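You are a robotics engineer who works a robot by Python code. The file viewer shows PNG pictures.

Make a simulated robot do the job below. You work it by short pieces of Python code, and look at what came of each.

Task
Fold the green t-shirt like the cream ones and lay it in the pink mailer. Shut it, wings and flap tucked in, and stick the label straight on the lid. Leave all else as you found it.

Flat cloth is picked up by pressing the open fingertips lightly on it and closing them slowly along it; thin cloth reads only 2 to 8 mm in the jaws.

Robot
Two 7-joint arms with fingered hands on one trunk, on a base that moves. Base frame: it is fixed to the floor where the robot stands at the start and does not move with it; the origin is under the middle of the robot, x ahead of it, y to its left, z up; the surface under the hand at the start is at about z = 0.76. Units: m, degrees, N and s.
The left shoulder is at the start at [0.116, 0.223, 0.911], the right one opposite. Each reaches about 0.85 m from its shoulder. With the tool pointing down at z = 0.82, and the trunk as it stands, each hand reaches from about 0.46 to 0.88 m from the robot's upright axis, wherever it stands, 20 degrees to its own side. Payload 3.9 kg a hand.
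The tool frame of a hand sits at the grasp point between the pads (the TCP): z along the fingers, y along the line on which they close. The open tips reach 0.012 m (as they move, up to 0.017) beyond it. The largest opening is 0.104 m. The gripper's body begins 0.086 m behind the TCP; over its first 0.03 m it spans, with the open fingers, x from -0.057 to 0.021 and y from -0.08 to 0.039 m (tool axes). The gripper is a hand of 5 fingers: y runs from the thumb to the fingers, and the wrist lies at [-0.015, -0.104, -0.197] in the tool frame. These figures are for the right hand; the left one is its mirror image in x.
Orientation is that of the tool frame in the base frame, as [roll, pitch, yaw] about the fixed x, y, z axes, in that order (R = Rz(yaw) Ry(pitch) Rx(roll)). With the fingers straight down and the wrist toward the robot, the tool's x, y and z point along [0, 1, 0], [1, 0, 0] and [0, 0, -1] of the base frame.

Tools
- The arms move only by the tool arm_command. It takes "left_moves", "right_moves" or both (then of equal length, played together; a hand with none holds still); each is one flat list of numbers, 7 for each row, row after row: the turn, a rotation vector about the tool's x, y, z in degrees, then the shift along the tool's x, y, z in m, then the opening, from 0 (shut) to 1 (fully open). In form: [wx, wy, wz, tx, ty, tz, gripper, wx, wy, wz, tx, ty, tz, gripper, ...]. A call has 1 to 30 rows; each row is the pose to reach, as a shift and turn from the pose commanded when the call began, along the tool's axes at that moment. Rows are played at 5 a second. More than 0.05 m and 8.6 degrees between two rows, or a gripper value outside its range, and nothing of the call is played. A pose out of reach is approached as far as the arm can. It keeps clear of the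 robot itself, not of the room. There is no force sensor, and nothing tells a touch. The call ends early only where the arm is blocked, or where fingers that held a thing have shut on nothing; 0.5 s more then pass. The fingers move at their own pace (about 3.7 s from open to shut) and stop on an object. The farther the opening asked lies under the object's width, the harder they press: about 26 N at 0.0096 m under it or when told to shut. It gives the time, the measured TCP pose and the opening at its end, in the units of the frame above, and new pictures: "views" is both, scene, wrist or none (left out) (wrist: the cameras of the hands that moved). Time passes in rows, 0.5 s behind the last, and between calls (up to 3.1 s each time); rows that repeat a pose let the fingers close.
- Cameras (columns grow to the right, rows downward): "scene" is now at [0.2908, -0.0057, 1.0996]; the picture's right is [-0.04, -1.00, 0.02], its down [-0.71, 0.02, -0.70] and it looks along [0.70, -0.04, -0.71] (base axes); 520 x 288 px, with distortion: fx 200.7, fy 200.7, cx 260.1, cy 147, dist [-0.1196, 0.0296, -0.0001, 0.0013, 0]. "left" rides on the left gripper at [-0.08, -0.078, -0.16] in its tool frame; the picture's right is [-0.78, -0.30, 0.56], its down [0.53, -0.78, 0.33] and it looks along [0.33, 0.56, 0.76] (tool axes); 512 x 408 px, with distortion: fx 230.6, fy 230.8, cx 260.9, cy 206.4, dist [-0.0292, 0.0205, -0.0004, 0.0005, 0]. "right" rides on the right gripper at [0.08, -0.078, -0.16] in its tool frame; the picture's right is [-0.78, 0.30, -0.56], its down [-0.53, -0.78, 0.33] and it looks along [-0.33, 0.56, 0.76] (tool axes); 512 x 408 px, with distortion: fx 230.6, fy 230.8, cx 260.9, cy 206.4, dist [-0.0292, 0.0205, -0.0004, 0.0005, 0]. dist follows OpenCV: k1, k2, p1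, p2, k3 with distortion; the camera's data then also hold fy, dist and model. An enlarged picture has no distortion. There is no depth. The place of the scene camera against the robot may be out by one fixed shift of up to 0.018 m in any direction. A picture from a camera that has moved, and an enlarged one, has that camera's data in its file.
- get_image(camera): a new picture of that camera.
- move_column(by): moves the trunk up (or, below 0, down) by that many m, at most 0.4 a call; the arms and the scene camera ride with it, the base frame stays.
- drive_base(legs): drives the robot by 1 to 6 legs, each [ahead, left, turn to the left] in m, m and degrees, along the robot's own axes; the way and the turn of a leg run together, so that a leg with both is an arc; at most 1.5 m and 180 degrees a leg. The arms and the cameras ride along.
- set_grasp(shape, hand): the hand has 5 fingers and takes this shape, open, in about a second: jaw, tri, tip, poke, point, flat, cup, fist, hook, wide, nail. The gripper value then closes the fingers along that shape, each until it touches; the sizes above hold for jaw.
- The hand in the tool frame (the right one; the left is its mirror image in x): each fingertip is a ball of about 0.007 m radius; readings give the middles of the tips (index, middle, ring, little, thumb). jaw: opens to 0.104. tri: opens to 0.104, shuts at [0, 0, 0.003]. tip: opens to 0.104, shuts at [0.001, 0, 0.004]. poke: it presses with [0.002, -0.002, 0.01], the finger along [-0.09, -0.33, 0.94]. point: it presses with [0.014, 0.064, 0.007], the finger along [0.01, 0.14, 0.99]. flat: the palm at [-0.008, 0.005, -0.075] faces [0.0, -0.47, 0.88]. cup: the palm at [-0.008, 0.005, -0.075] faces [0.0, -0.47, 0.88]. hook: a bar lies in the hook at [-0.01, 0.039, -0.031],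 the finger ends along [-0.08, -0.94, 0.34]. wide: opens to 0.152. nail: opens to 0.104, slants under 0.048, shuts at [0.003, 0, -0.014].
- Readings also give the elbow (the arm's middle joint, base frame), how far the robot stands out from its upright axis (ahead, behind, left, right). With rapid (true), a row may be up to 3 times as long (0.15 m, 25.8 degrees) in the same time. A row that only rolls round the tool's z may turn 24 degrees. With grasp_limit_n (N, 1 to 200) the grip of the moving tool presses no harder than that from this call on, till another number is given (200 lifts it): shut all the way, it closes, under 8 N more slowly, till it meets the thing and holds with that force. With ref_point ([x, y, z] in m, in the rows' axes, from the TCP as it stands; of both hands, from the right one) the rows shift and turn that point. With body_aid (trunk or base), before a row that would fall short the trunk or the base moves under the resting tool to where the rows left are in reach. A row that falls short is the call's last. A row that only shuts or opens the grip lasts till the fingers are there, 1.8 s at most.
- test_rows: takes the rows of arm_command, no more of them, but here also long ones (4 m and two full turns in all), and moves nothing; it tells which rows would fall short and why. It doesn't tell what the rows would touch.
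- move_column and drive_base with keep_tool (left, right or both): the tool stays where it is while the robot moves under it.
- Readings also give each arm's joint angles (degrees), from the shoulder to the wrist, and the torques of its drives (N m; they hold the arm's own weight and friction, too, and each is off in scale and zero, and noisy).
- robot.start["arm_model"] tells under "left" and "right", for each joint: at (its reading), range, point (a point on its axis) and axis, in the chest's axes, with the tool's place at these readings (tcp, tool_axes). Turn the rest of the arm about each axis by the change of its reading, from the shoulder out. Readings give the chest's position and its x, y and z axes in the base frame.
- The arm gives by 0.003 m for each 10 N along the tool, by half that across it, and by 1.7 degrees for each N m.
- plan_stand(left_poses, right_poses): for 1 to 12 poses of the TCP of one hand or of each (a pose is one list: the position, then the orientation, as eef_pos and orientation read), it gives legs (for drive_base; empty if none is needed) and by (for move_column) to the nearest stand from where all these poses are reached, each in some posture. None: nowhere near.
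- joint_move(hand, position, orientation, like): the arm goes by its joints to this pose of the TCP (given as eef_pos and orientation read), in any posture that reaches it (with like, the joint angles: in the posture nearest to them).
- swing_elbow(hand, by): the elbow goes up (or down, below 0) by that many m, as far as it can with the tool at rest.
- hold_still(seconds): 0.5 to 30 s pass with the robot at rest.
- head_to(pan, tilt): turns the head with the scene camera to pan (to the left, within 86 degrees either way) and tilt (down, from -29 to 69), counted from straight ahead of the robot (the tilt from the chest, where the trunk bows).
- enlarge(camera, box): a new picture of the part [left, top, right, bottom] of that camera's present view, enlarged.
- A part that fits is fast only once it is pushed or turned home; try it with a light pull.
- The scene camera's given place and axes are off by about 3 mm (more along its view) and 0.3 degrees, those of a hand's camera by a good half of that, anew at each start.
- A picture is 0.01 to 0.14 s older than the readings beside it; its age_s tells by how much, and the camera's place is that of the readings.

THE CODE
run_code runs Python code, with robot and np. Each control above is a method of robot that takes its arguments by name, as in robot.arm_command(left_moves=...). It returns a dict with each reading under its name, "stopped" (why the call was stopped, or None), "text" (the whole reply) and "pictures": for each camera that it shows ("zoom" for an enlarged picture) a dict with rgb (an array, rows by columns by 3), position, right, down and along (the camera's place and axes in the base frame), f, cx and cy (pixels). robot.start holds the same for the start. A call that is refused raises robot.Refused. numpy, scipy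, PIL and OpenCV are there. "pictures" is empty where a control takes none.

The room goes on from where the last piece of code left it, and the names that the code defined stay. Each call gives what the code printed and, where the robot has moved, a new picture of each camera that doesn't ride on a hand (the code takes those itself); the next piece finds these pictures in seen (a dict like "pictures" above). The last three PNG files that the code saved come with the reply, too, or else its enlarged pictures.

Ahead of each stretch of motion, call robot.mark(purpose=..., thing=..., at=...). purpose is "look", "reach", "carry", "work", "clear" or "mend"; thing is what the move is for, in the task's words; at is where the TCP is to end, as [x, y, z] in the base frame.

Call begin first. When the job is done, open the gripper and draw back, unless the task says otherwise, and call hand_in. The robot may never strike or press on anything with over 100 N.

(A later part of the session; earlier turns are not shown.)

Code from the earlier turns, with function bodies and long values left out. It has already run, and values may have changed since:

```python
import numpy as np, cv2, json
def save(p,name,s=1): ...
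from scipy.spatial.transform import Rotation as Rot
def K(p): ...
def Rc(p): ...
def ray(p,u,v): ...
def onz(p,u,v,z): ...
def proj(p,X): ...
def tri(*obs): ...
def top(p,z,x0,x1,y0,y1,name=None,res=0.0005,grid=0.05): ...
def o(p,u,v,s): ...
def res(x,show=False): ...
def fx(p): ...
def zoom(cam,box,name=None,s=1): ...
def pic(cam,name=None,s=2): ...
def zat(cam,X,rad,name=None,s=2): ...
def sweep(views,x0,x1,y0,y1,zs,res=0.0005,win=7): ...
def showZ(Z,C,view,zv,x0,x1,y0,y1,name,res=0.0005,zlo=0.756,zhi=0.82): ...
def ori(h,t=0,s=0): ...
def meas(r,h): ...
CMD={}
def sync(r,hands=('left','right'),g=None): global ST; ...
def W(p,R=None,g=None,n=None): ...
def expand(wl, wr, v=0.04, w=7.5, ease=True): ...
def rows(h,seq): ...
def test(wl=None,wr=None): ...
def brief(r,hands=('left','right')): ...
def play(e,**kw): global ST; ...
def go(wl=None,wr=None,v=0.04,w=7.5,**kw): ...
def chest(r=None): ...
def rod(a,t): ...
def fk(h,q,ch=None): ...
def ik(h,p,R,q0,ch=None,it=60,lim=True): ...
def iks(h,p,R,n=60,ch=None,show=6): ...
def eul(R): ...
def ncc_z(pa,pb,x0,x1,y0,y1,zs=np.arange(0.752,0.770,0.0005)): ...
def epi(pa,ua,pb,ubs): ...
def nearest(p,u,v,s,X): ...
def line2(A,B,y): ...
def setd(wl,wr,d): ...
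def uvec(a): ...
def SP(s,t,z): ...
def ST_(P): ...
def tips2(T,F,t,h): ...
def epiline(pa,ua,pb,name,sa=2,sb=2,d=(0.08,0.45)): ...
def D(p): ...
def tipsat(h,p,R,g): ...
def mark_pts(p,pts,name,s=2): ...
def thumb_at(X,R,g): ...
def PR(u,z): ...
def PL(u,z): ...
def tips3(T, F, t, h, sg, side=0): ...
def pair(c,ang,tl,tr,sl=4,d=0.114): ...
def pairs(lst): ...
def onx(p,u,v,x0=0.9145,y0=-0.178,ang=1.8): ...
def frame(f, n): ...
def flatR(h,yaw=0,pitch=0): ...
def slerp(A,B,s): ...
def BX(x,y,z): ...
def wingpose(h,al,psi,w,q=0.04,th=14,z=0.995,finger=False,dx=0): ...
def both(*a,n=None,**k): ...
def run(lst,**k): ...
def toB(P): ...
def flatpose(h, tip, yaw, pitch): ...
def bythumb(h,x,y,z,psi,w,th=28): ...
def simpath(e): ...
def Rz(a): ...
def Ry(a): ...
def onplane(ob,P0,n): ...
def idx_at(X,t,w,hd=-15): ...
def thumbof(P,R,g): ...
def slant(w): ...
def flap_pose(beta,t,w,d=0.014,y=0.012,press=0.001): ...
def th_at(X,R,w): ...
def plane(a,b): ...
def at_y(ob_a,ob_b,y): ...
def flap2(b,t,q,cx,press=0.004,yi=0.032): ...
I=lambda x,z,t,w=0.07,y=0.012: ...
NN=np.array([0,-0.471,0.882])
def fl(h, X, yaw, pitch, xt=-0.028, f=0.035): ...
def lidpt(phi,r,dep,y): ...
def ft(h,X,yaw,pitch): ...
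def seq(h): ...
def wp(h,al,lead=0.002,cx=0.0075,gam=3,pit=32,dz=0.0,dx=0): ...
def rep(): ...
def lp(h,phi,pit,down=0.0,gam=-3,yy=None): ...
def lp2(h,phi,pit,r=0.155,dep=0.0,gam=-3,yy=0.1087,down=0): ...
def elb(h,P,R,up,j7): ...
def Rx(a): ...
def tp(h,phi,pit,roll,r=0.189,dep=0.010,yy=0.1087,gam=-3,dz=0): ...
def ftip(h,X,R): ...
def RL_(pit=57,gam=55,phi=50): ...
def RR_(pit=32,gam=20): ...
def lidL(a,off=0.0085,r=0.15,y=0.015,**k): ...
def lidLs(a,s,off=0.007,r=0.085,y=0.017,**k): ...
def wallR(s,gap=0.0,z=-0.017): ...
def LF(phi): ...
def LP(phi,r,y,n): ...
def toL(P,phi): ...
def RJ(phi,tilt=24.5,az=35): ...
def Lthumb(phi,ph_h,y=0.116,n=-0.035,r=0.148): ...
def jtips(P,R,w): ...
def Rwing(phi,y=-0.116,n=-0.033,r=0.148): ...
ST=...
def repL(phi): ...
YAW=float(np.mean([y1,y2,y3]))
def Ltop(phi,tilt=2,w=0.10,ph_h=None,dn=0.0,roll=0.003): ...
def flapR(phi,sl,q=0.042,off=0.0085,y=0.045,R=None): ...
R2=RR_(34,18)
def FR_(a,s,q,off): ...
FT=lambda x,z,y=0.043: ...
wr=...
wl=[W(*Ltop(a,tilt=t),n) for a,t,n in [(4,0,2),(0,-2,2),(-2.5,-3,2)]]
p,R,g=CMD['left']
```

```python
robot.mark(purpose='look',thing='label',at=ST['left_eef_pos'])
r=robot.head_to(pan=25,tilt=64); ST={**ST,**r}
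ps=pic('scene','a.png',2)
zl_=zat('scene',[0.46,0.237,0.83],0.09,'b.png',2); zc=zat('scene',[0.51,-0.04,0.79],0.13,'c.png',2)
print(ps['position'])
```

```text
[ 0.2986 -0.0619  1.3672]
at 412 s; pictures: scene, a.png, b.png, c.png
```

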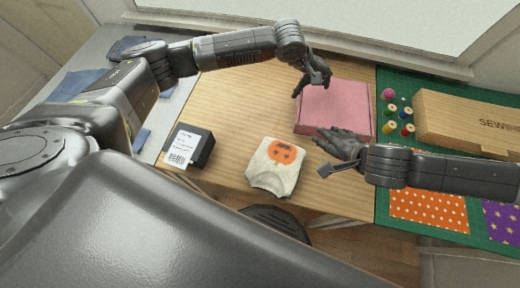

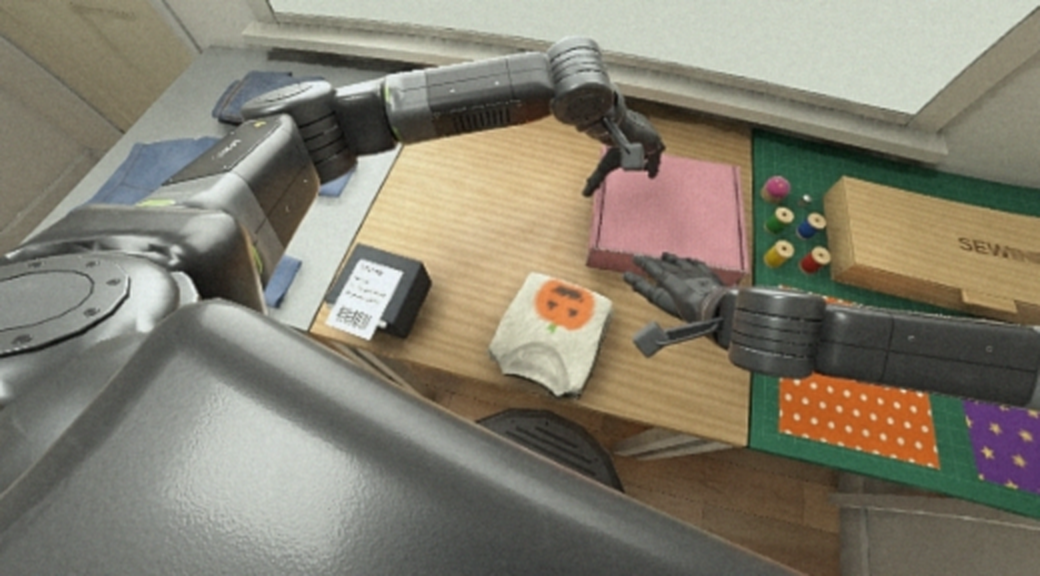

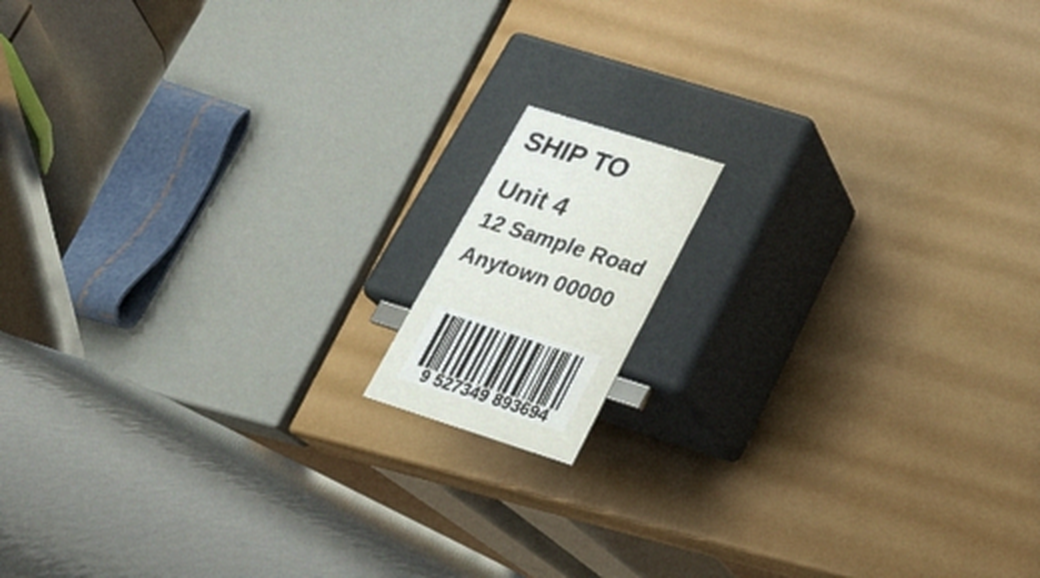

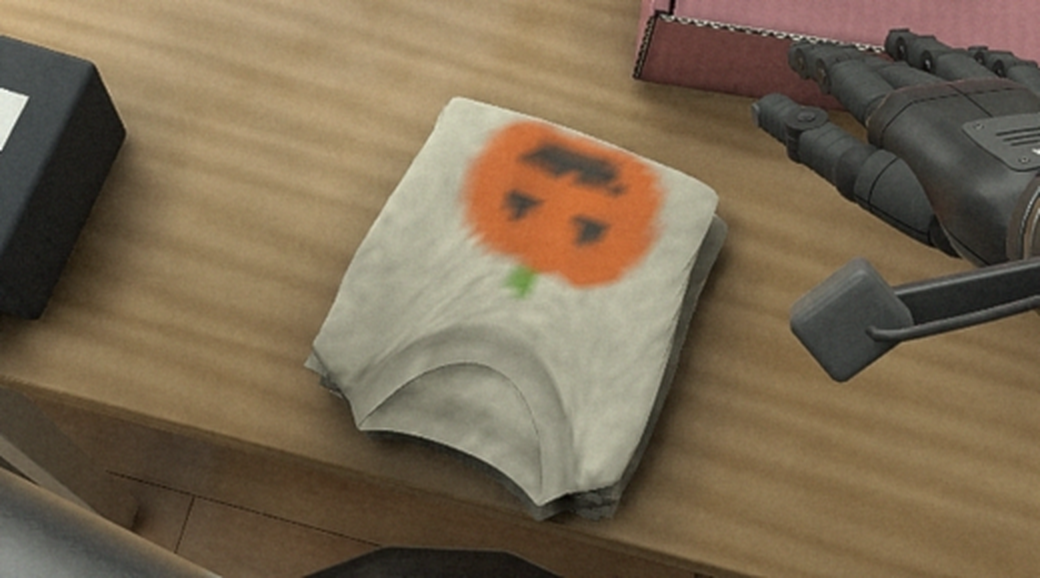

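```python
LB={k:onz(*o(zl_,u,v,2),z) for k,(u,v,z) in {'fl':(528,105,0.834),'fr':(724,163,0.834),'nl':(362,396,0.831),'nr':(573,465,0.831),'barL':(371,318,0.832),'barR':(640,402,0.832),'prR':(683,393,0.833)}.items()}
for k in LB: print(k,LB[k].round(4))
print('stack',[onz(*o(zc,u,v,2),0.80).round(3) for u,v in [(455,98),(716,190),(359,428),(538,503),(520,283),(312,352),(615,487),(465,445)]])
print('table edge',onz(*o(zc,0,378,2),0.761).round(3),onz(*o(zc,700,562,2),0.761).round(3))
c0=(LB['nl']+LB['nr'])/2; d=(LB['fl']+LB['fr'])/2-c0; LY=np.degrees(np.arctan2(d[1],d[0])); print(c0,LY,np.linalg.norm(d),np.linalg.norm(LB['nl']-LB['nr']))
for t in (45,60):
    Rl=ori(LY,t,0); Pp=c0+uvec(LY)*0.010+[0,0,0.004]
    s=robot.plan_stand(left_poses=[list(Pp)+list(Rot.from_matrix(Rl).as_euler('xyz',degrees=True)),list(Pp-uvec(LY)*0.05)+list(Rot.from_matrix(Rl).as_euler('xyz',degrees=True)),list(BX(-0.16,0,0.85))+list(Rot.from_matrix(ori(YAW,t,0)).as_euler('xyz',degrees=True))]); print(s['text'][:300])
    R0=CMD['left'][1]
    wl=[W([0.62,0.12,0.95],slerp(R0,Rl,0.45)),W([0.44,0.25,0.94],slerp(R0,Rl,0.85)),W(Pp-uvec(LY)*0.06+[0,0,0.04],Rl),W(Pp-uvec(LY)*0.04),W(Pp)]
    simpath(expand(wl,None,w=8.4)); test(wl,None)
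```

```text
fl [0.5211 0.2716 0.834 ]
fr [0.5193 0.1959 0.834 ]
nl [0.4073 0.2763 0.831 ]
nr [0.4055 0.1994 0.831 ]
barL [0.4328 0.2864 0.832 ]
barR [0.4311 0.1874 0.832 ]
prR [0.4377 0.1747 0.833 ]
stack [array([0.591, 0.012, 0.8  ]), array([ 0.579, -0.12 ,  0.8  ]), array([0.423, 0.007, 0.8  ]), array([ 0.414, -0.076,  0.8  ]), array([ 0.508, -0.043,  0.8  ]), array([0.45 , 0.038, 0.8  ]), array([ 0.43 , -0.106,  0.8  ]), array([ 0.429, -0.039,  0.8  ])]
table edge [0.406 0.182 0.761] [ 0.418 -0.152  0.761]
[0.4064 0.2378 0.831 ] -2.0562988944535285 0.11394775359459722 0.07693738424475655
legs: [[0.0, -0.075, 0.0]]
by: -0.1
left [ 59.  41. -70. 104.  49. -59.  24.] [0.523 0.295 1.075] 0.0
left [ 49.  62. -65. 128.  34. -55.  41.] [0.441 0.39  1.1  ] 0.0
left [ 34.  89. -61. 143.   9. -41.  68.] [0.339 0.452 1.191] 0.0021
left [ 26. 109. -90. 143. -58. -50. 121.] [0.278 0.449 1.287] 0.0812
left [  19.  108. -119.  143.  -94.  -81.  141.] [0.28  0.449 1.286] 0.0001
left [   0.   78. -121.  126.  -99. -114.  132.] [0.305 0.446 1.12 ] 0.0035
left [   8.   77. -115.  123.  -88. -105.  137.] [0.319 0.442 1.114] 0.0
left [   8.   77. -115.  123.  -88. -105.  137.] [0.319 0.442 1.114] 0.0
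left hand would fall short: row 2, 3, 4, 5 (row 2: joint 4 at its end (1 is at the shoulder); short by 0.217 m and 26.0 degrees; another posture of the arm reaches the last pose; with body_aid the robot looks for a place from which the rows are in reach)
left fingertips at the last pose, as now bent (base frame): [[0.459, 0.23, 0.873], [0.46, 0.247, 0.873], [0.459, 0.264, 0.876], [0.444, 0.28, 0.888], [0.377, 0.239, 0.793]]
legs: [[0.0, -0.075, 0.0]]
by: -0.1
left [ 59.  41. -70. 105.  48. -58.  24.] [0.521 0.297 1.074] 0.0
left [ 46.  63. -65. 129.  28. -51.  43.] [0.431 0.396 1.098] 0.0001
left [ 25.  90. -59. 143. -12. -40.  82.] [0.333 0.453 1.196] 0.0044
left [ 12. 103. -86. 143. -75. -64. 127.] [0.308 0.452 1.261] 0.033
left [   2.   97. -106.  135. -100. -100.  137.] [0.312 0.456 1.224] 0.0
left [ -34.   71.  -79.  115. -110. -114.  134.] [0.247 0.441 1.101] 0.0035
left [ -26.   69.  -75.  110. -102. -106.  139.] [0.257 0.435 1.083] 0.0
left [ -26.   69.  -75.  110. -102. -106.  139.] [0.257 0.435 1.083] 0.0
left hand would fall short: row 2, 3 (row 2: joint 4 at its end (1 is at the shoulder); short by 0.217 m and 29.0 degrees; another posture of the arm reaches the last pose; with body_aid the robot looks for a place from which the rows are in reach)
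left fingertips at the last pose, as now bent (base frame): [[0.447, 0.23, 0.883], [0.449, 0.247, 0.883], [0.447, 0.264, 0.886], [0.43, 0.28, 0.893], [0.389, 0.239, 0.784]]
at 412 s; pictures: scene
```

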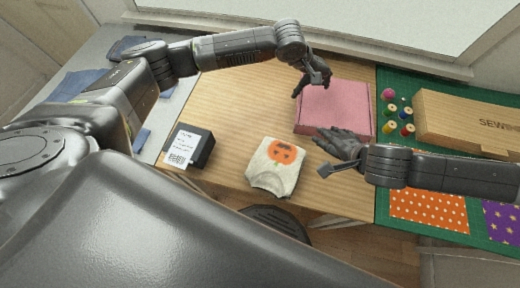

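```python
robot.mark(purpose='reach',thing='label',at=[0.41,0.238,0.835])
r=robot.drive_base(legs=[[-0.28,0,0]]); sync(r); print(r['stopped'],r['robot x, y, heading'],r['left_eef_pos'],r['right_eef_pos'],r['chest position'])
ps=pic('scene','a.png',2); zl_=zat('scene',[0.45,0.237,0.82],0.08,'b.png',2); pr=pic('right','c.png',2)
```

```text
None [-0.0537, -0.049, -8.0] [0.4725, -0.046, 0.8802] [0.2621, -0.1482, 0.8477] [-0.0747, -0.0452, 1.2075]
at 414 s; pictures: scene, a.png, b.png, c.png
```

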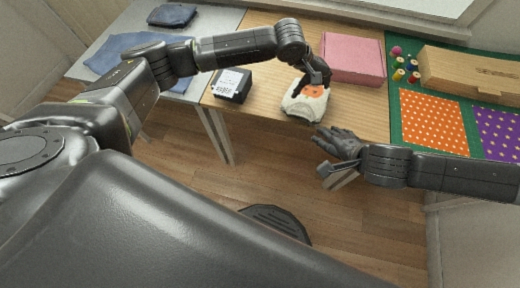

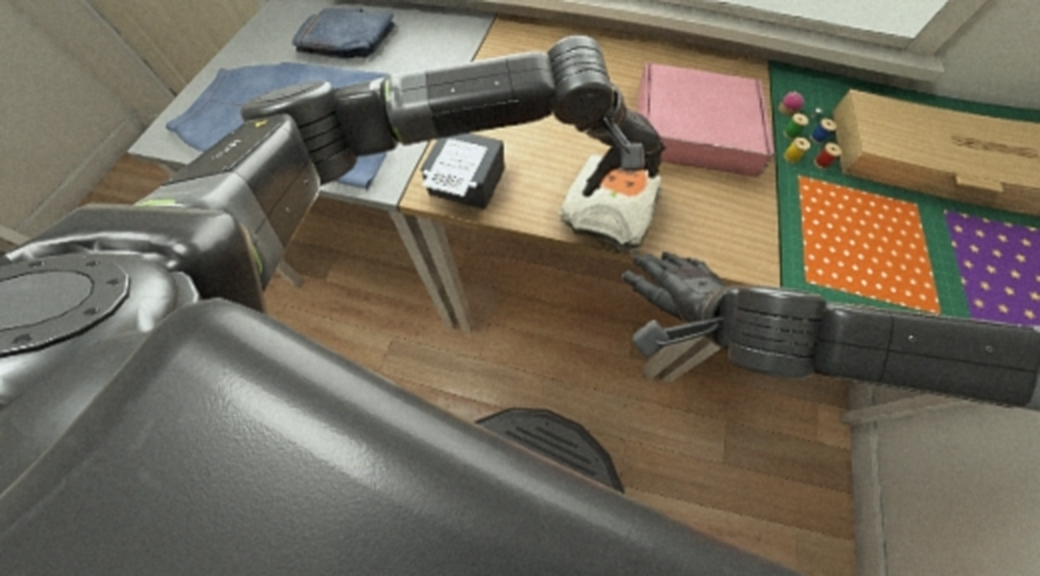

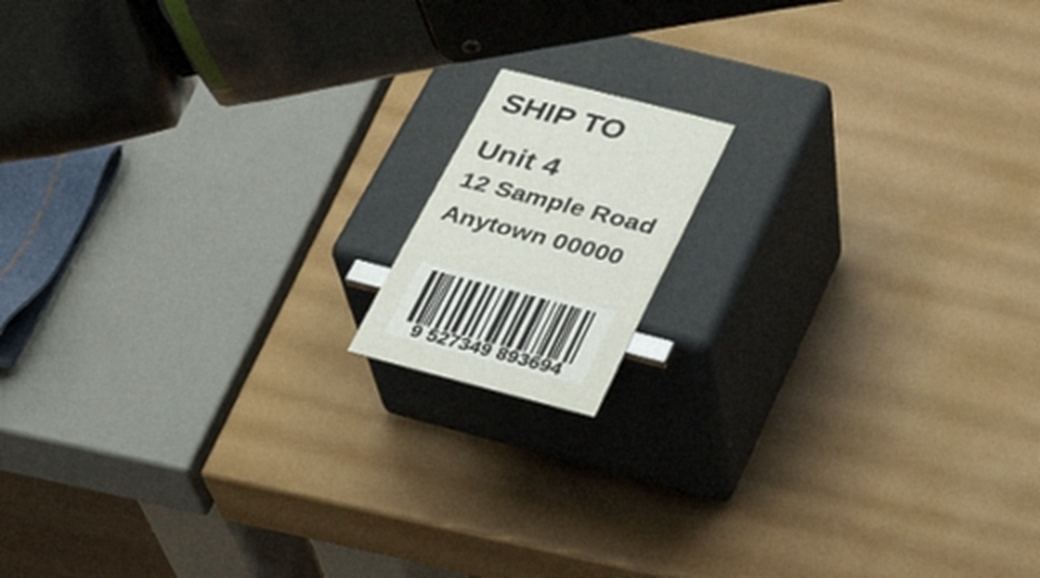

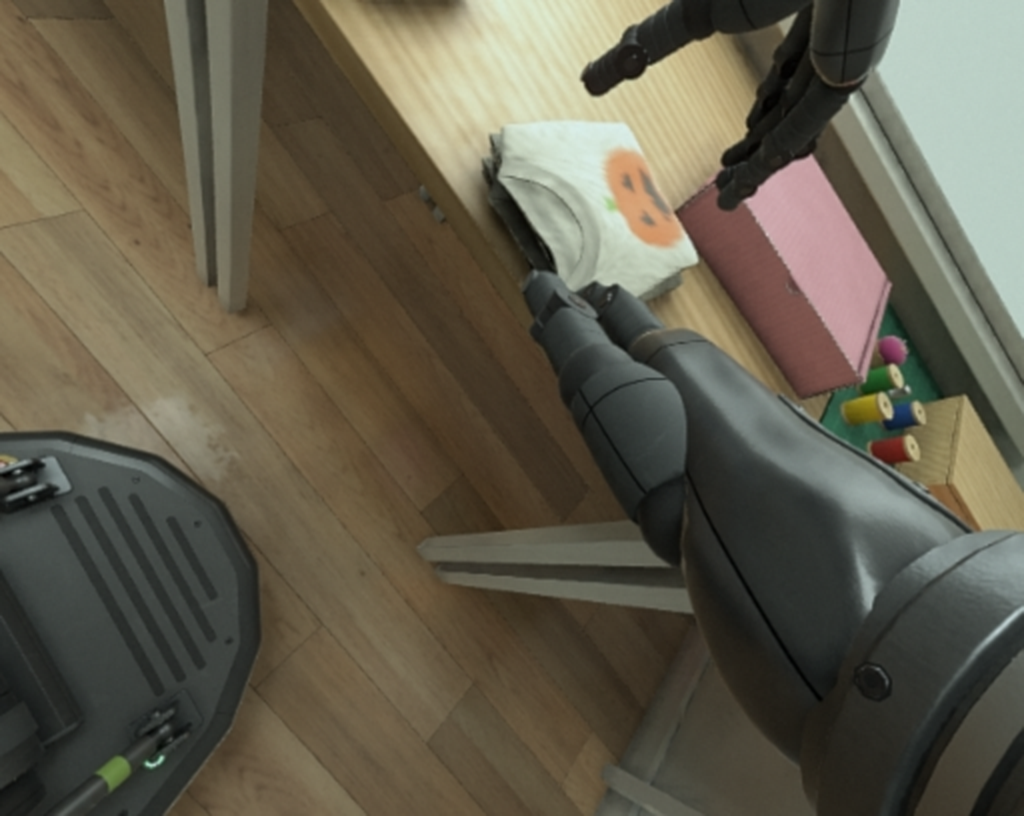

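```python
LB2={k:onz(*o(zl_,u,v,2),z) for k,(u,v,z) in {'fl':(501,69,0.834),'fr':(735,126,0.834),'nl':(347,350,0.831),'nr':(596,417,0.831),'barL':(346,277,0.832),'barR':(668,360,0.832)}.items()}
for k in LB2: print(k,LB2[k].round(4),(LB2[k]-LB[k]).round(4))
c0=(LB2['nl']+LB2['nr'])/2; d=(LB2['fl']+LB2['fr'])/2-c0; LY=np.degrees(np.arctan2(d[1],d[0])); print(c0,LY)
Rl=ori(LY,52,0); Pp=c0+uvec(LY)*0.008+[0,0,0.004]
R0=CMD['left'][1]
wl=[W([0.42,0.08,0.93],slerp(R0,Rl,0.5),0.7),W(Pp-uvec(LY)*0.06+[0,-0.02,0.035],slerp(R0,Rl,0.95),0.45),W(Pp-uvec(LY)*0.04,Rl,0.33)]
yb=YAW; 
def RS(pit,hd):
    f=uvec(hd)*np.cos(np.radians(pit))-np.array([0,0,np.sin(np.radians(pit))]); return frame(f,[0,0,-1])
R5=RS(40,8); R0=CMD['right'][1]
wr=[W(*ftip('right',[0.385,-0.075,0.815],slerp(R0,R5,0.7))),W(*ftip('right',[0.398,-0.052,0.778],R5)),W(None)]
simpath(expand(wl+[W(Pp)],wr+[W(*ftip('right',[0.46,-0.05,0.772],R5))],w=8.4)); test(wl+[W(Pp)],wr+[W(*ftip('right',[0.46,-0.05,0.772],R5))])
print(ST['right_fingertips'],[(round(float(np.array(t)@NN),4)) for t in ST['right_fingertips']])
```

```text
fl [0.5207 0.2709 0.834 ] [-0.0004 -0.0007  0.    ]
fr [0.5188 0.1949 0.834 ] [-0.0005 -0.001   0.    ]
nl [0.409  0.2757 0.831 ] [ 0.0017 -0.0006  0.    ]
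nr [0.4067 0.1985 0.831 ] [ 0.0012 -0.0009  0.    ]
barL [0.4332 0.2859 0.832 ] [ 0.0004 -0.0005  0.    ]
barR [0.4309 0.1854 0.832 ] [-0.0002 -0.002   0.    ]
[0.4079 0.2371 0.831 ] -2.140915303708203
left [ 59.  40. -70. 104.  45. -58.  26.] [0.245 0.333 1.071] 0.0
left [ 50.  52. -66. 120.  26. -55.  43.] [0.195 0.391 1.069] 0.0
left [ 37.  62. -60. 131.   4. -54.  60.] [0.139 0.435 1.076] 0.0
left [ 16.  70. -55. 133. -29. -51.  86.] [0.081 0.463 1.085] 0.0001
left [ -0.  73. -54. 128. -58. -59. 112.] [0.047 0.475 1.094] 0.0002
left [ -5.  70. -54. 119. -71. -65. 126.] [0.035 0.47  1.078] 0.0
left [ -2.  66. -54. 111. -72. -62. 129.] [0.04  0.46  1.058] 0.0
left [  1.  65. -53. 109. -71. -59. 128.] [0.047 0.455 1.051] 0.0
right [  79.   33. -111.  126.   33.  -66.   80.] [ 0.183 -0.47   1.139] 0.0
right [  76.   27. -110.  121.   35.  -70.   84.] [ 0.199 -0.441  1.124] 0.0
right [  74.   21. -109.  116.   36.  -73.   88.] [ 0.211 -0.411  1.11 ] 0.0
right [  72.   18. -109.  112.   37.  -73.   89.] [ 0.215 -0.395  1.1  ] 0.0002
right [  71.   15. -108.  108.   37.  -73.   90.] [ 0.218 -0.378  1.089] 0.0002
right [  70.   13. -108.  106.   37.  -73.   91.] [ 0.219 -0.37   1.085] 0.0002
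right [  71.   12. -107.  100.   40.  -70.   86.] [ 0.223 -0.364  1.089] 0.0
right [  71.   11. -107.   93.   42.  -66.   82.] [ 0.226 -0.356  1.091] 0.0
every row is in reach
left fingertips at the last pose, as now bent (base frame): [[0.452, 0.229, 0.879], [0.453, 0.246, 0.878], [0.452, 0.263, 0.881], [0.436, 0.279, 0.891], [0.381, 0.238, 0.788]]
right fingertips at the last pose, as now bent (base frame): [[0.447, -0.029, 0.78], [0.455, -0.051, 0.769], [0.455, -0.073, 0.779], [0.439, -0.098, 0.797], [0.41, -0.006, 0.81]]
[[0.0115, 0.0955, -0.0252], [-0.0109, 0.1027, -0.0147], [-0.0327, 0.0982, -0.0236], [-0.0559, 0.075, -0.0376], [0.0406, 0.0565, -0.0468]] [-0.0672, -0.0613, -0.0671, -0.0685, -0.0679]
at 414 s; pictures: scene
```

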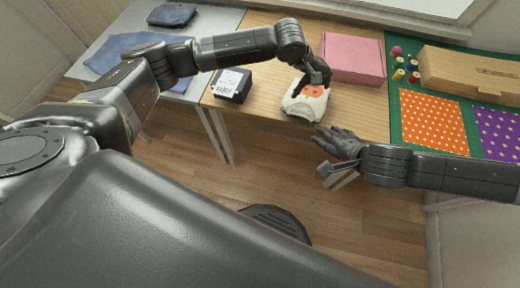

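```python
c0=np.array([0.4058,0.2374,0.834]); LY=-2.1; Rl=ori(LY,52,0); Pp=c0+uvec(LY)*0.008+[0,0,0.004]
R5=RS(40,12); R0=CMD['left'][1]; R0r=CMD['right'][1]
wl=[W([0.42,0.08,0.93],slerp(R0,Rl,0.5),0.65),W(Pp-uvec(LY)*0.06+[0,-0.02,0.035],slerp(R0,Rl,0.95),0.42),W(Pp-uvec(LY)*0.04,Rl,0.33,3)]
wr=[W(*ftip('right',[0.382,-0.085,0.825],slerp(R0r,R5,0.6))),W(*ftip('right',[0.392,-0.056,0.787],R5)),W(*ftip('right',[0.400,-0.052,0.776],R5))]
robot.mark(purpose='reach',thing='label',at=wl[-1][0].tolist())
r=go(wl,wr,w=8.4)
wr=[W(*ftip('right',[0.435,-0.053,0.776],R5),None,5)]
robot.mark(purpose='mend',thing='cream t-shirts',at=wr[-1][0].tolist())
r=go(None,wr)
zc=zat('scene',[0.51,-0.04,0.79],0.13,'a.png',2); pl=pic('left','b.png',2); pr=pic('right','c.png',2)
```

```text
left pos [0.3728 0.2385 0.8387] err mm [-1.  -0.1  0.7] ang err 0.2 w 0.0338 q [-5.0, 67.8, -54.0, 114.3, -73.7, -65.5, 129.1] elbow [0.034, 0.465, 1.068] tq [3.37, 9.58, 4.91, 4.65, -0.77, -0.67, 0.04]
right pos [ 0.2915 -0.0643  0.7793] err mm [-0.5 -0.2 -0. ] ang err 0.2 w 0.0959 q [70.4, 15.4, -108.9, 106.4, 36.5, -70.2, 86.5] elbow [0.217, -0.382, 1.087] tq [14.61, -0.08, 6.0, 2.42, -0.67, 0.22, 0.13]
t 418.1 stopped None chest [-0.0762, -0.0431, 1.2071]
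right pos [ 0.3266 -0.0653  0.7797] err mm [-0.4 -0.2  0.4] ang err 0.2 w 0.0959 q [71.9, 14.4, -108.1, 100.0, 40.1, -66.0, 81.9] elbow [0.222, -0.377, 1.096] tq [15.73, -1.1, 6.25, 1.49, -0.62, 0.14, 0.12]
t 419.5 stopped None chest [-0.0761, -0.043, 1.208]
at 420 s; pictures: scene, a.png, b.png, c.png
```

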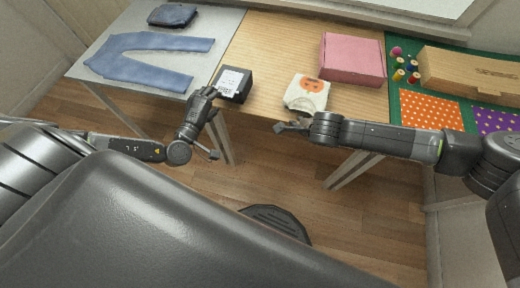

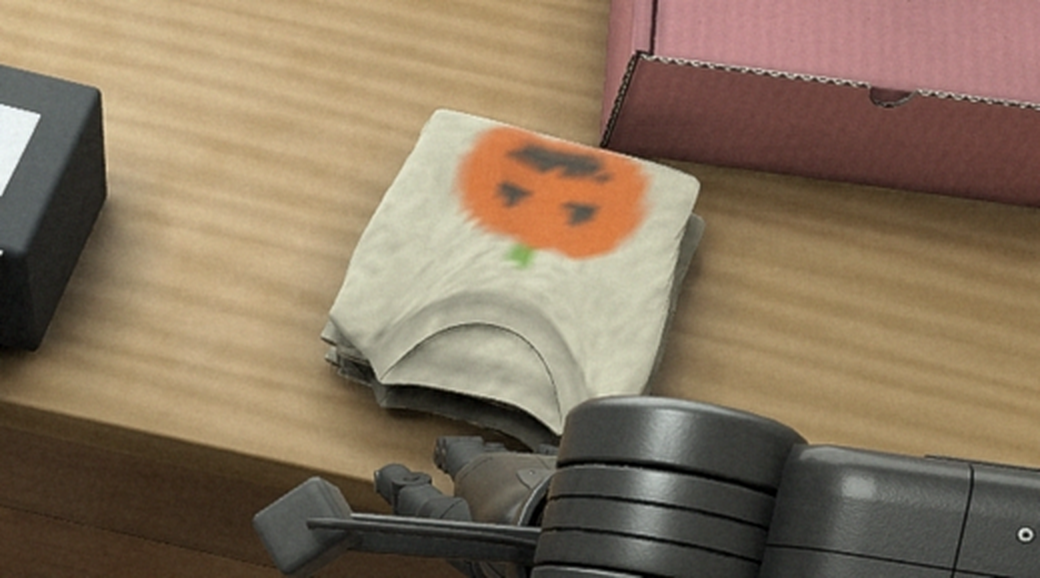

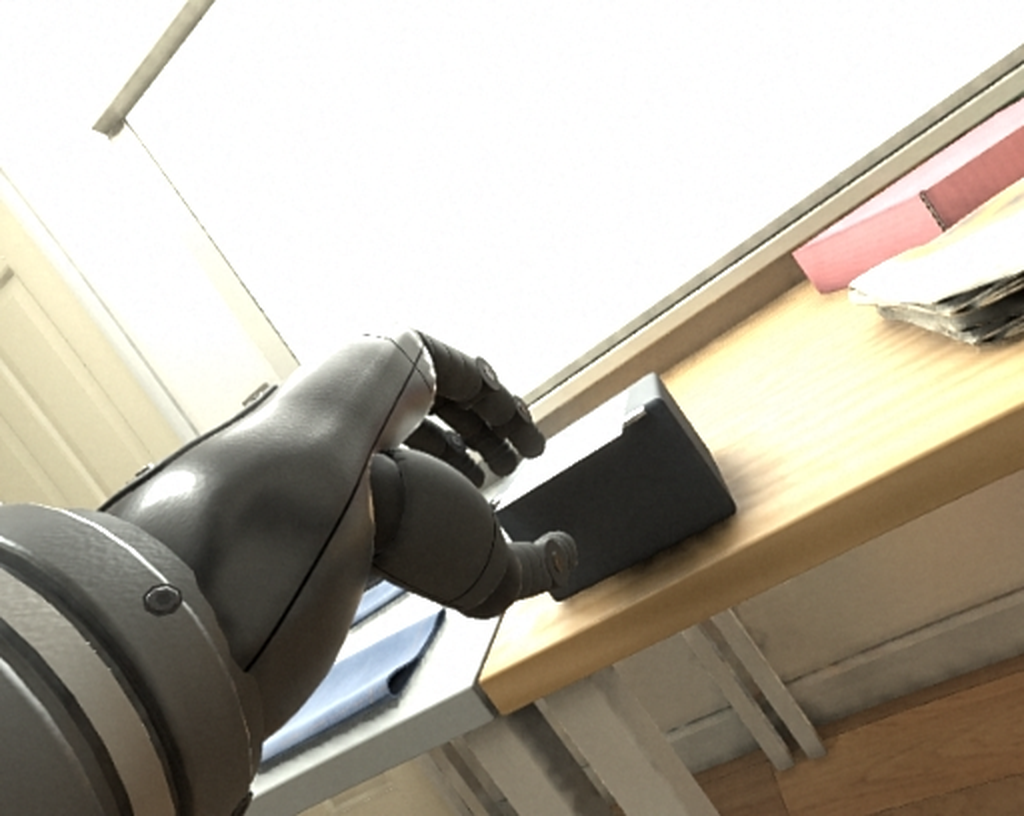

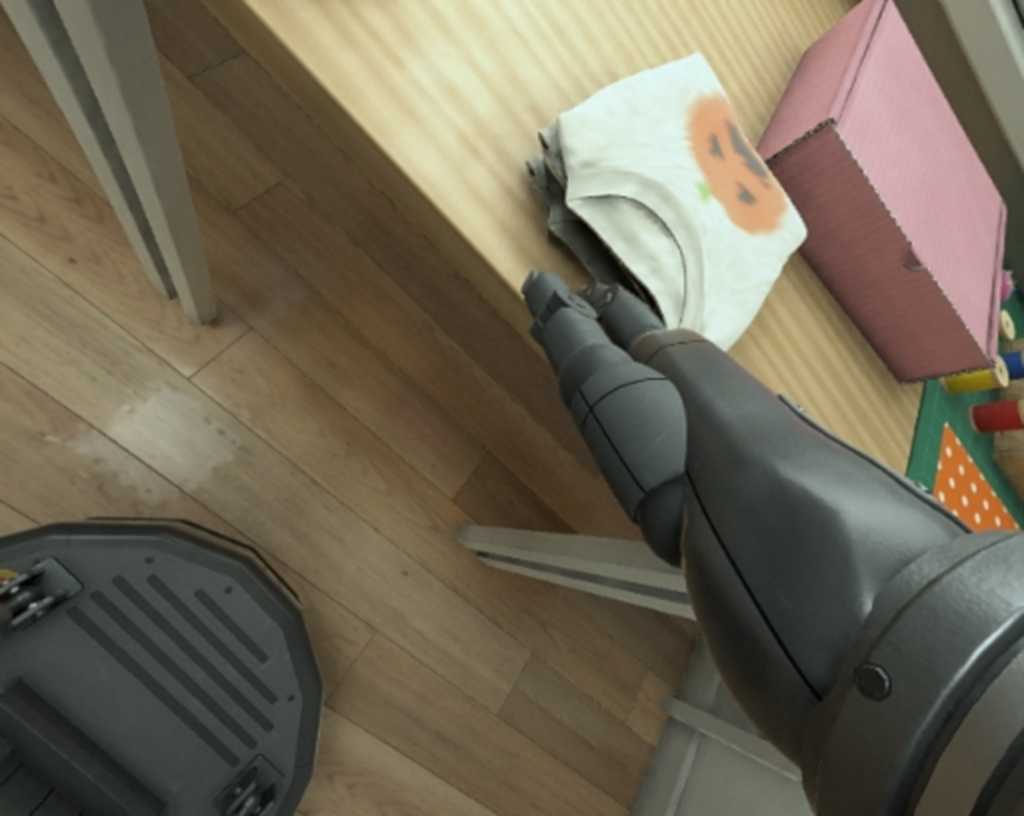

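```python
print('stack',[onz(*o(zc,u,v,2),0.80).round(3) for u,v in [(438,110),(698,180),(381,381),(560,436),(521,258)]])
print('was   (0.621,0.042) (0.633,-0.096) (0.455,0.0) (0.463,-0.087) (0.552,-0.029)')
zl=zoom('left',[230,170,370,300],'a.png',2); zl_=zat('scene',[0.43,0.237,0.83],0.07,'b.png',2)
```

```text
stack [array([0.611, 0.016, 0.8  ]), array([ 0.602, -0.117,  0.8  ]), array([0.44 , 0.006, 0.8  ]), array([ 0.434, -0.079,  0.8  ]), array([ 0.529, -0.042,  0.8  ])]
was   (0.621,0.042) (0.633,-0.096) (0.455,0.0) (0.463,-0.087) (0.552,-0.029)
at 420 s; pictures: a.png, b.png
```

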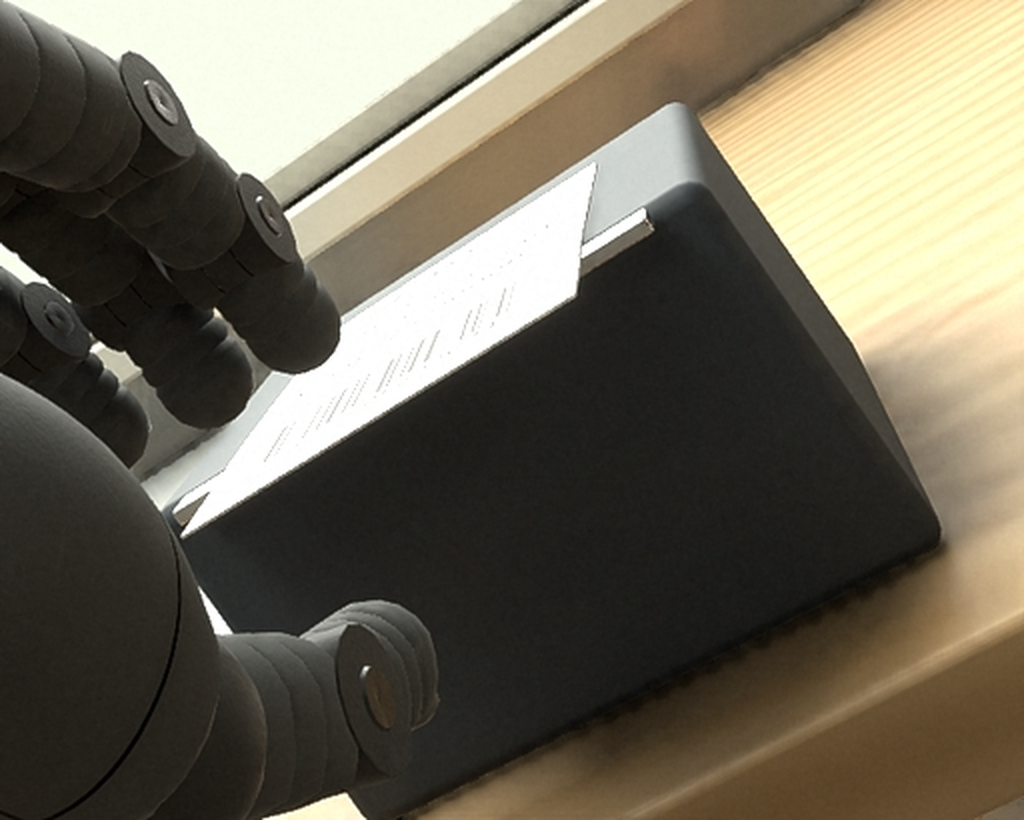

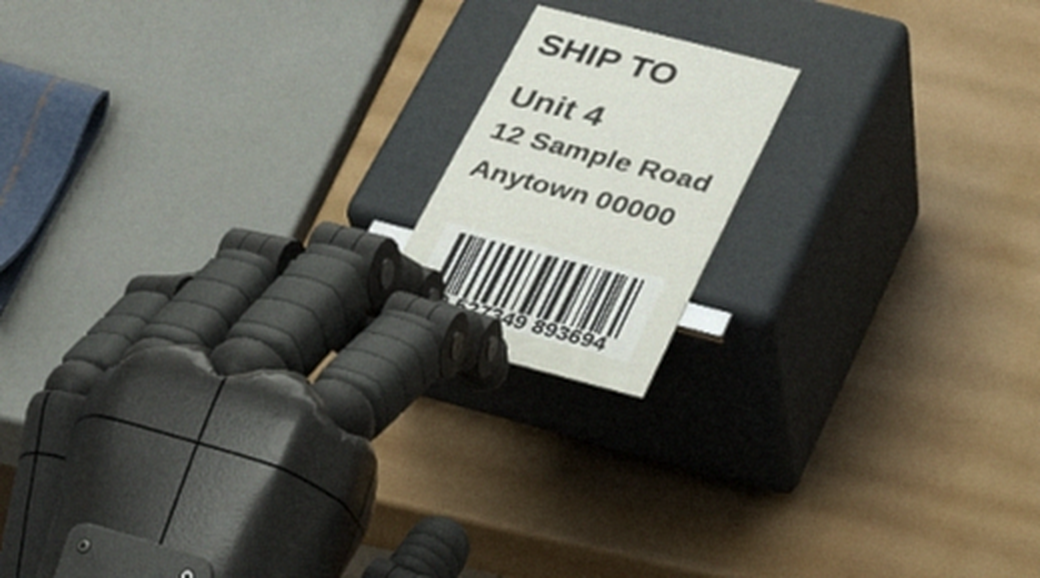

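```python
for k,v in {'nr':(o(zl,577,296,2),o(zl_,643,398,2)),'fr':(o(zl,597,164,2),o(zl_,801,69,2)),'barR':(o(zl,646,209,2),o(zl_,731,313,2))}.items():
    X,e_=tri(*v); print(k,X.round(4),e_)
R6=RS(40,18)
wr=[W(*ftip('right',[0.456,-0.049,0.776],R6),None,4),W(*ftip('right',[0.435,-0.056,0.785],R6),None,2),W(*ftip('right',[0.41,-0.12,0.86],RS(38,25)),None,3)]
robot.mark(purpose='mend',thing='cream t-shirts',at=wr[0][0].tolist())
r=go(None,wr[:1]); robot.mark(purpose='clear',thing='cream t-shirts',at=wr[-1][0].tolist()); r=go(None,wr[1:])
zc=zat('scene',[0.53,-0.04,0.79],0.13,'a.png',2)
```

```text
nr [0.4035 0.1976 0.8349] [0.0005, 0.0005]
fr [0.5182 0.195  0.8351] [0.0006, 0.0006]
barR [0.4351 0.1853 0.8349] [0.0003, 0.0003]
right pos [ 0.3493 -0.0729  0.7796] err mm [-0.6 -0.6  0.3] ang err 0.2 w 0.0959 q [73.4, 15.1, -108.2, 96.0, 43.8, -60.0, 72.3] elbow [0.223, -0.381, 1.104] tq [15.23, 0.01, 5.95, 1.7, -0.71, 0.3, 0.19]
t 420.9 stopped None chest [-0.0762, -0.0431, 1.208]
right pos [ 0.3067 -0.156   0.8601] err mm [-0.8  0.1  0.6] ang err 0.2 w 0.0959 q [84.1, 34.9, -109.1, 119.6, 47.2, -59.3, 65.8] elbow [0.181, -0.481, 1.166] tq [14.99, 0.26, 6.38, 0.92, -0.5, 0.27, 0.09]
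t 422.6 stopped None chest [-0.076, -0.0436, 1.2066]
at 423 s; pictures: scene, a.png
```

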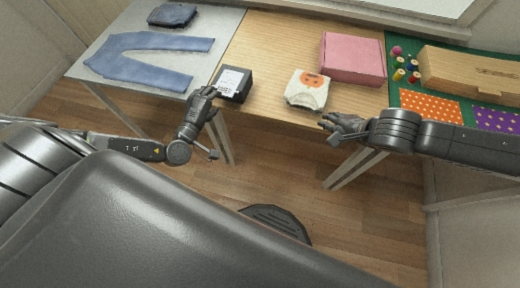

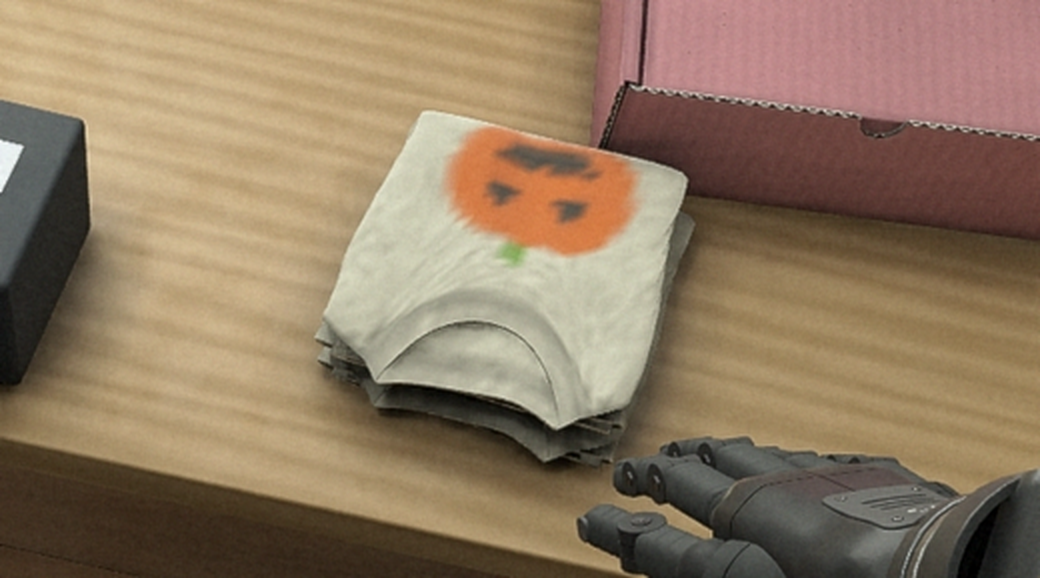

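```python
print('stack',[onz(*o(zc,u,v,2),0.80).round(3) for u,v in [(422,112),(686,174),(375,382),(556,429),(513,253)]])
c0=np.array([0.4048,0.2362,0.835]); Rl=ori(LY,68,0); Xp=c0+uvec(LY)*0.0165; Pp=Xp-Rl@np.array([0,0,0.003])
wl=[W(Pp-uvec(LY)*0.022+[0,0,0.001],Rl,0.28,3),W(Pp,Rl,0.24,3)]
test(wl+[W(Pp+[0.015,0,0.07],ori(LY,50,0))],None)
robot.mark(purpose='reach',thing='label',at=Pp.tolist())
r=go(wl,None,grasp_limit_n=15)
if not r['stopped']:
    r=go([W(None,None,0.0,5),W(None,None,0.0,2)],None); print(r['left_fingertips'])
zl=zoom('left',[220,170,370,300],'a.png',2); zl_=zat('scene',[0.43,0.237,0.83],0.07,'b.png',2)
```

```text
stack [array([0.63 , 0.022, 0.8  ]), array([ 0.626, -0.113,  0.8  ]), array([0.459, 0.006, 0.8  ]), array([ 0.457, -0.078,  0.8  ]), array([ 0.552, -0.04 ,  0.8  ])]
every row is in reach
left fingertips at the last pose, as now bent (base frame): [[0.451, 0.229, 0.923], [0.452, 0.245, 0.923], [0.449, 0.262, 0.926], [0.442, 0.278, 0.935], [0.419, 0.236, 0.886]]
left pos [0.4177 0.2355 0.8368] err mm [-0.8 -0.2  0.7] ang err 0.2 w 0.0269 q [1.8, 56.6, -55.7, 96.4, -90.8, -70.6, 140.6] elbow [0.046, 0.43, 1.014] tq [3.66, 9.77, 5.16, 4.55, -0.59, -0.83, 0.02]
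t 424.2 stopped None chest [-0.0761, -0.0439, 1.208]
left pos [0.4176 0.2355 0.8373] err mm [-0.9 -0.2  1.2] ang err 0.2 w 0.0062 q [1.8, 56.7, -55.7, 96.4, -90.9, -70.6, 140.6] elbow [0.046, 0.43, 1.014] tq [3.06, 9.17, 4.14, 3.68, -0.48, -0.49, 0.15]
t 426.9 stopped None chest [-0.0763, -0.044, 1.208]
[[-0.0062, 0.0083, 0.0028], [0.0111, 0.0082, 0.0026], [0.0275, 0.0069, -0.0005], [0.0426, 0.0074, -0.0117], [0.0, -0.0038, 0.001]]
at 427 s; pictures: scene, a.png, b.png
```

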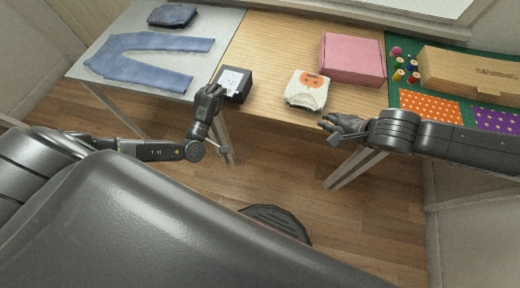

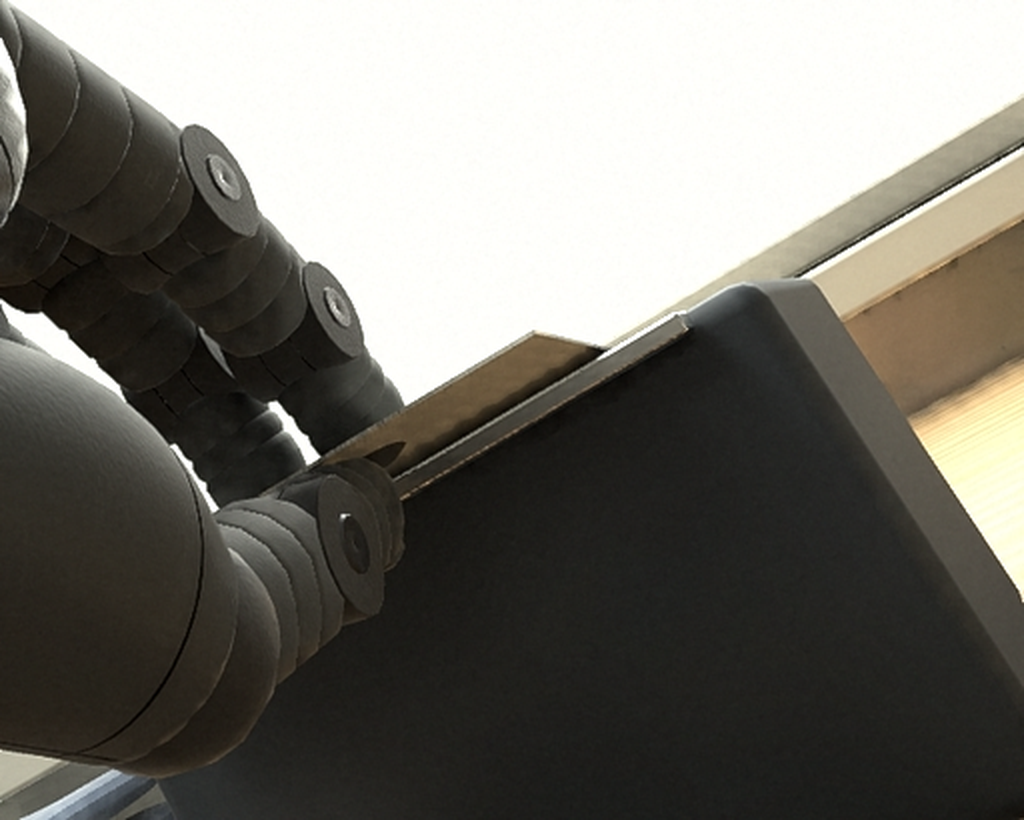

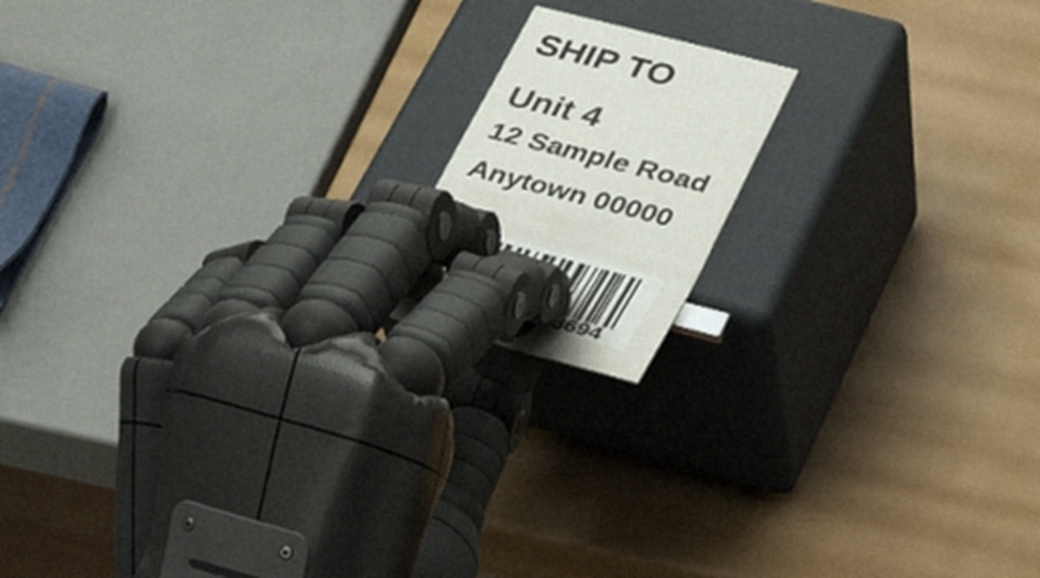

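```python
def LH(X,t,hd=None): R=ori(LY if hd is None else hd,t,0); return np.array(X)-R@np.array([0,0,0.003]),R
wl=[W(*LH(Xp+uvec(LY)*0.003+[0,0,0.014],63),0.0,3),W(*LH(Xp+uvec(LY)*0.010+[0,0,0.034],57),0.0,3)]
robot.mark(purpose='work',thing='label',at=wl[-1][0].tolist())
r=go(wl,None); print(r['left_fingertips'])
zl=zoom('left',[220,150,400,300],'a.png',2); zl_=zat('scene',[0.45,0.237,0.84],0.08,'b.png',2); zr=zat('right',[0.46,0.237,0.85],0.09,'c.png',2)
```

```text
left pos [0.4281 0.2357 0.8709] err mm [-0.7  0.4  0.3] ang err 0.4 w 0.0028 q [2.1, 65.5, -51.9, 110.8, -72.9, -61.6, 128.5] elbow [0.051, 0.457, 1.058] tq [4.68, 9.62, 5.73, 4.14, -0.88, -0.64, 0.12]
t 428.6 stopped None chest [-0.0761, -0.0438, 1.208]
[[-0.0052, 0.0065, 0.0042], [0.0113, 0.0081, 0.004], [0.0269, 0.0039, -0.001], [0.0425, 0.0062, -0.0116], [-0.0005, -0.0027, 0.0007]]
at 429 s; pictures: scene, a.png, b.png, c.png
```

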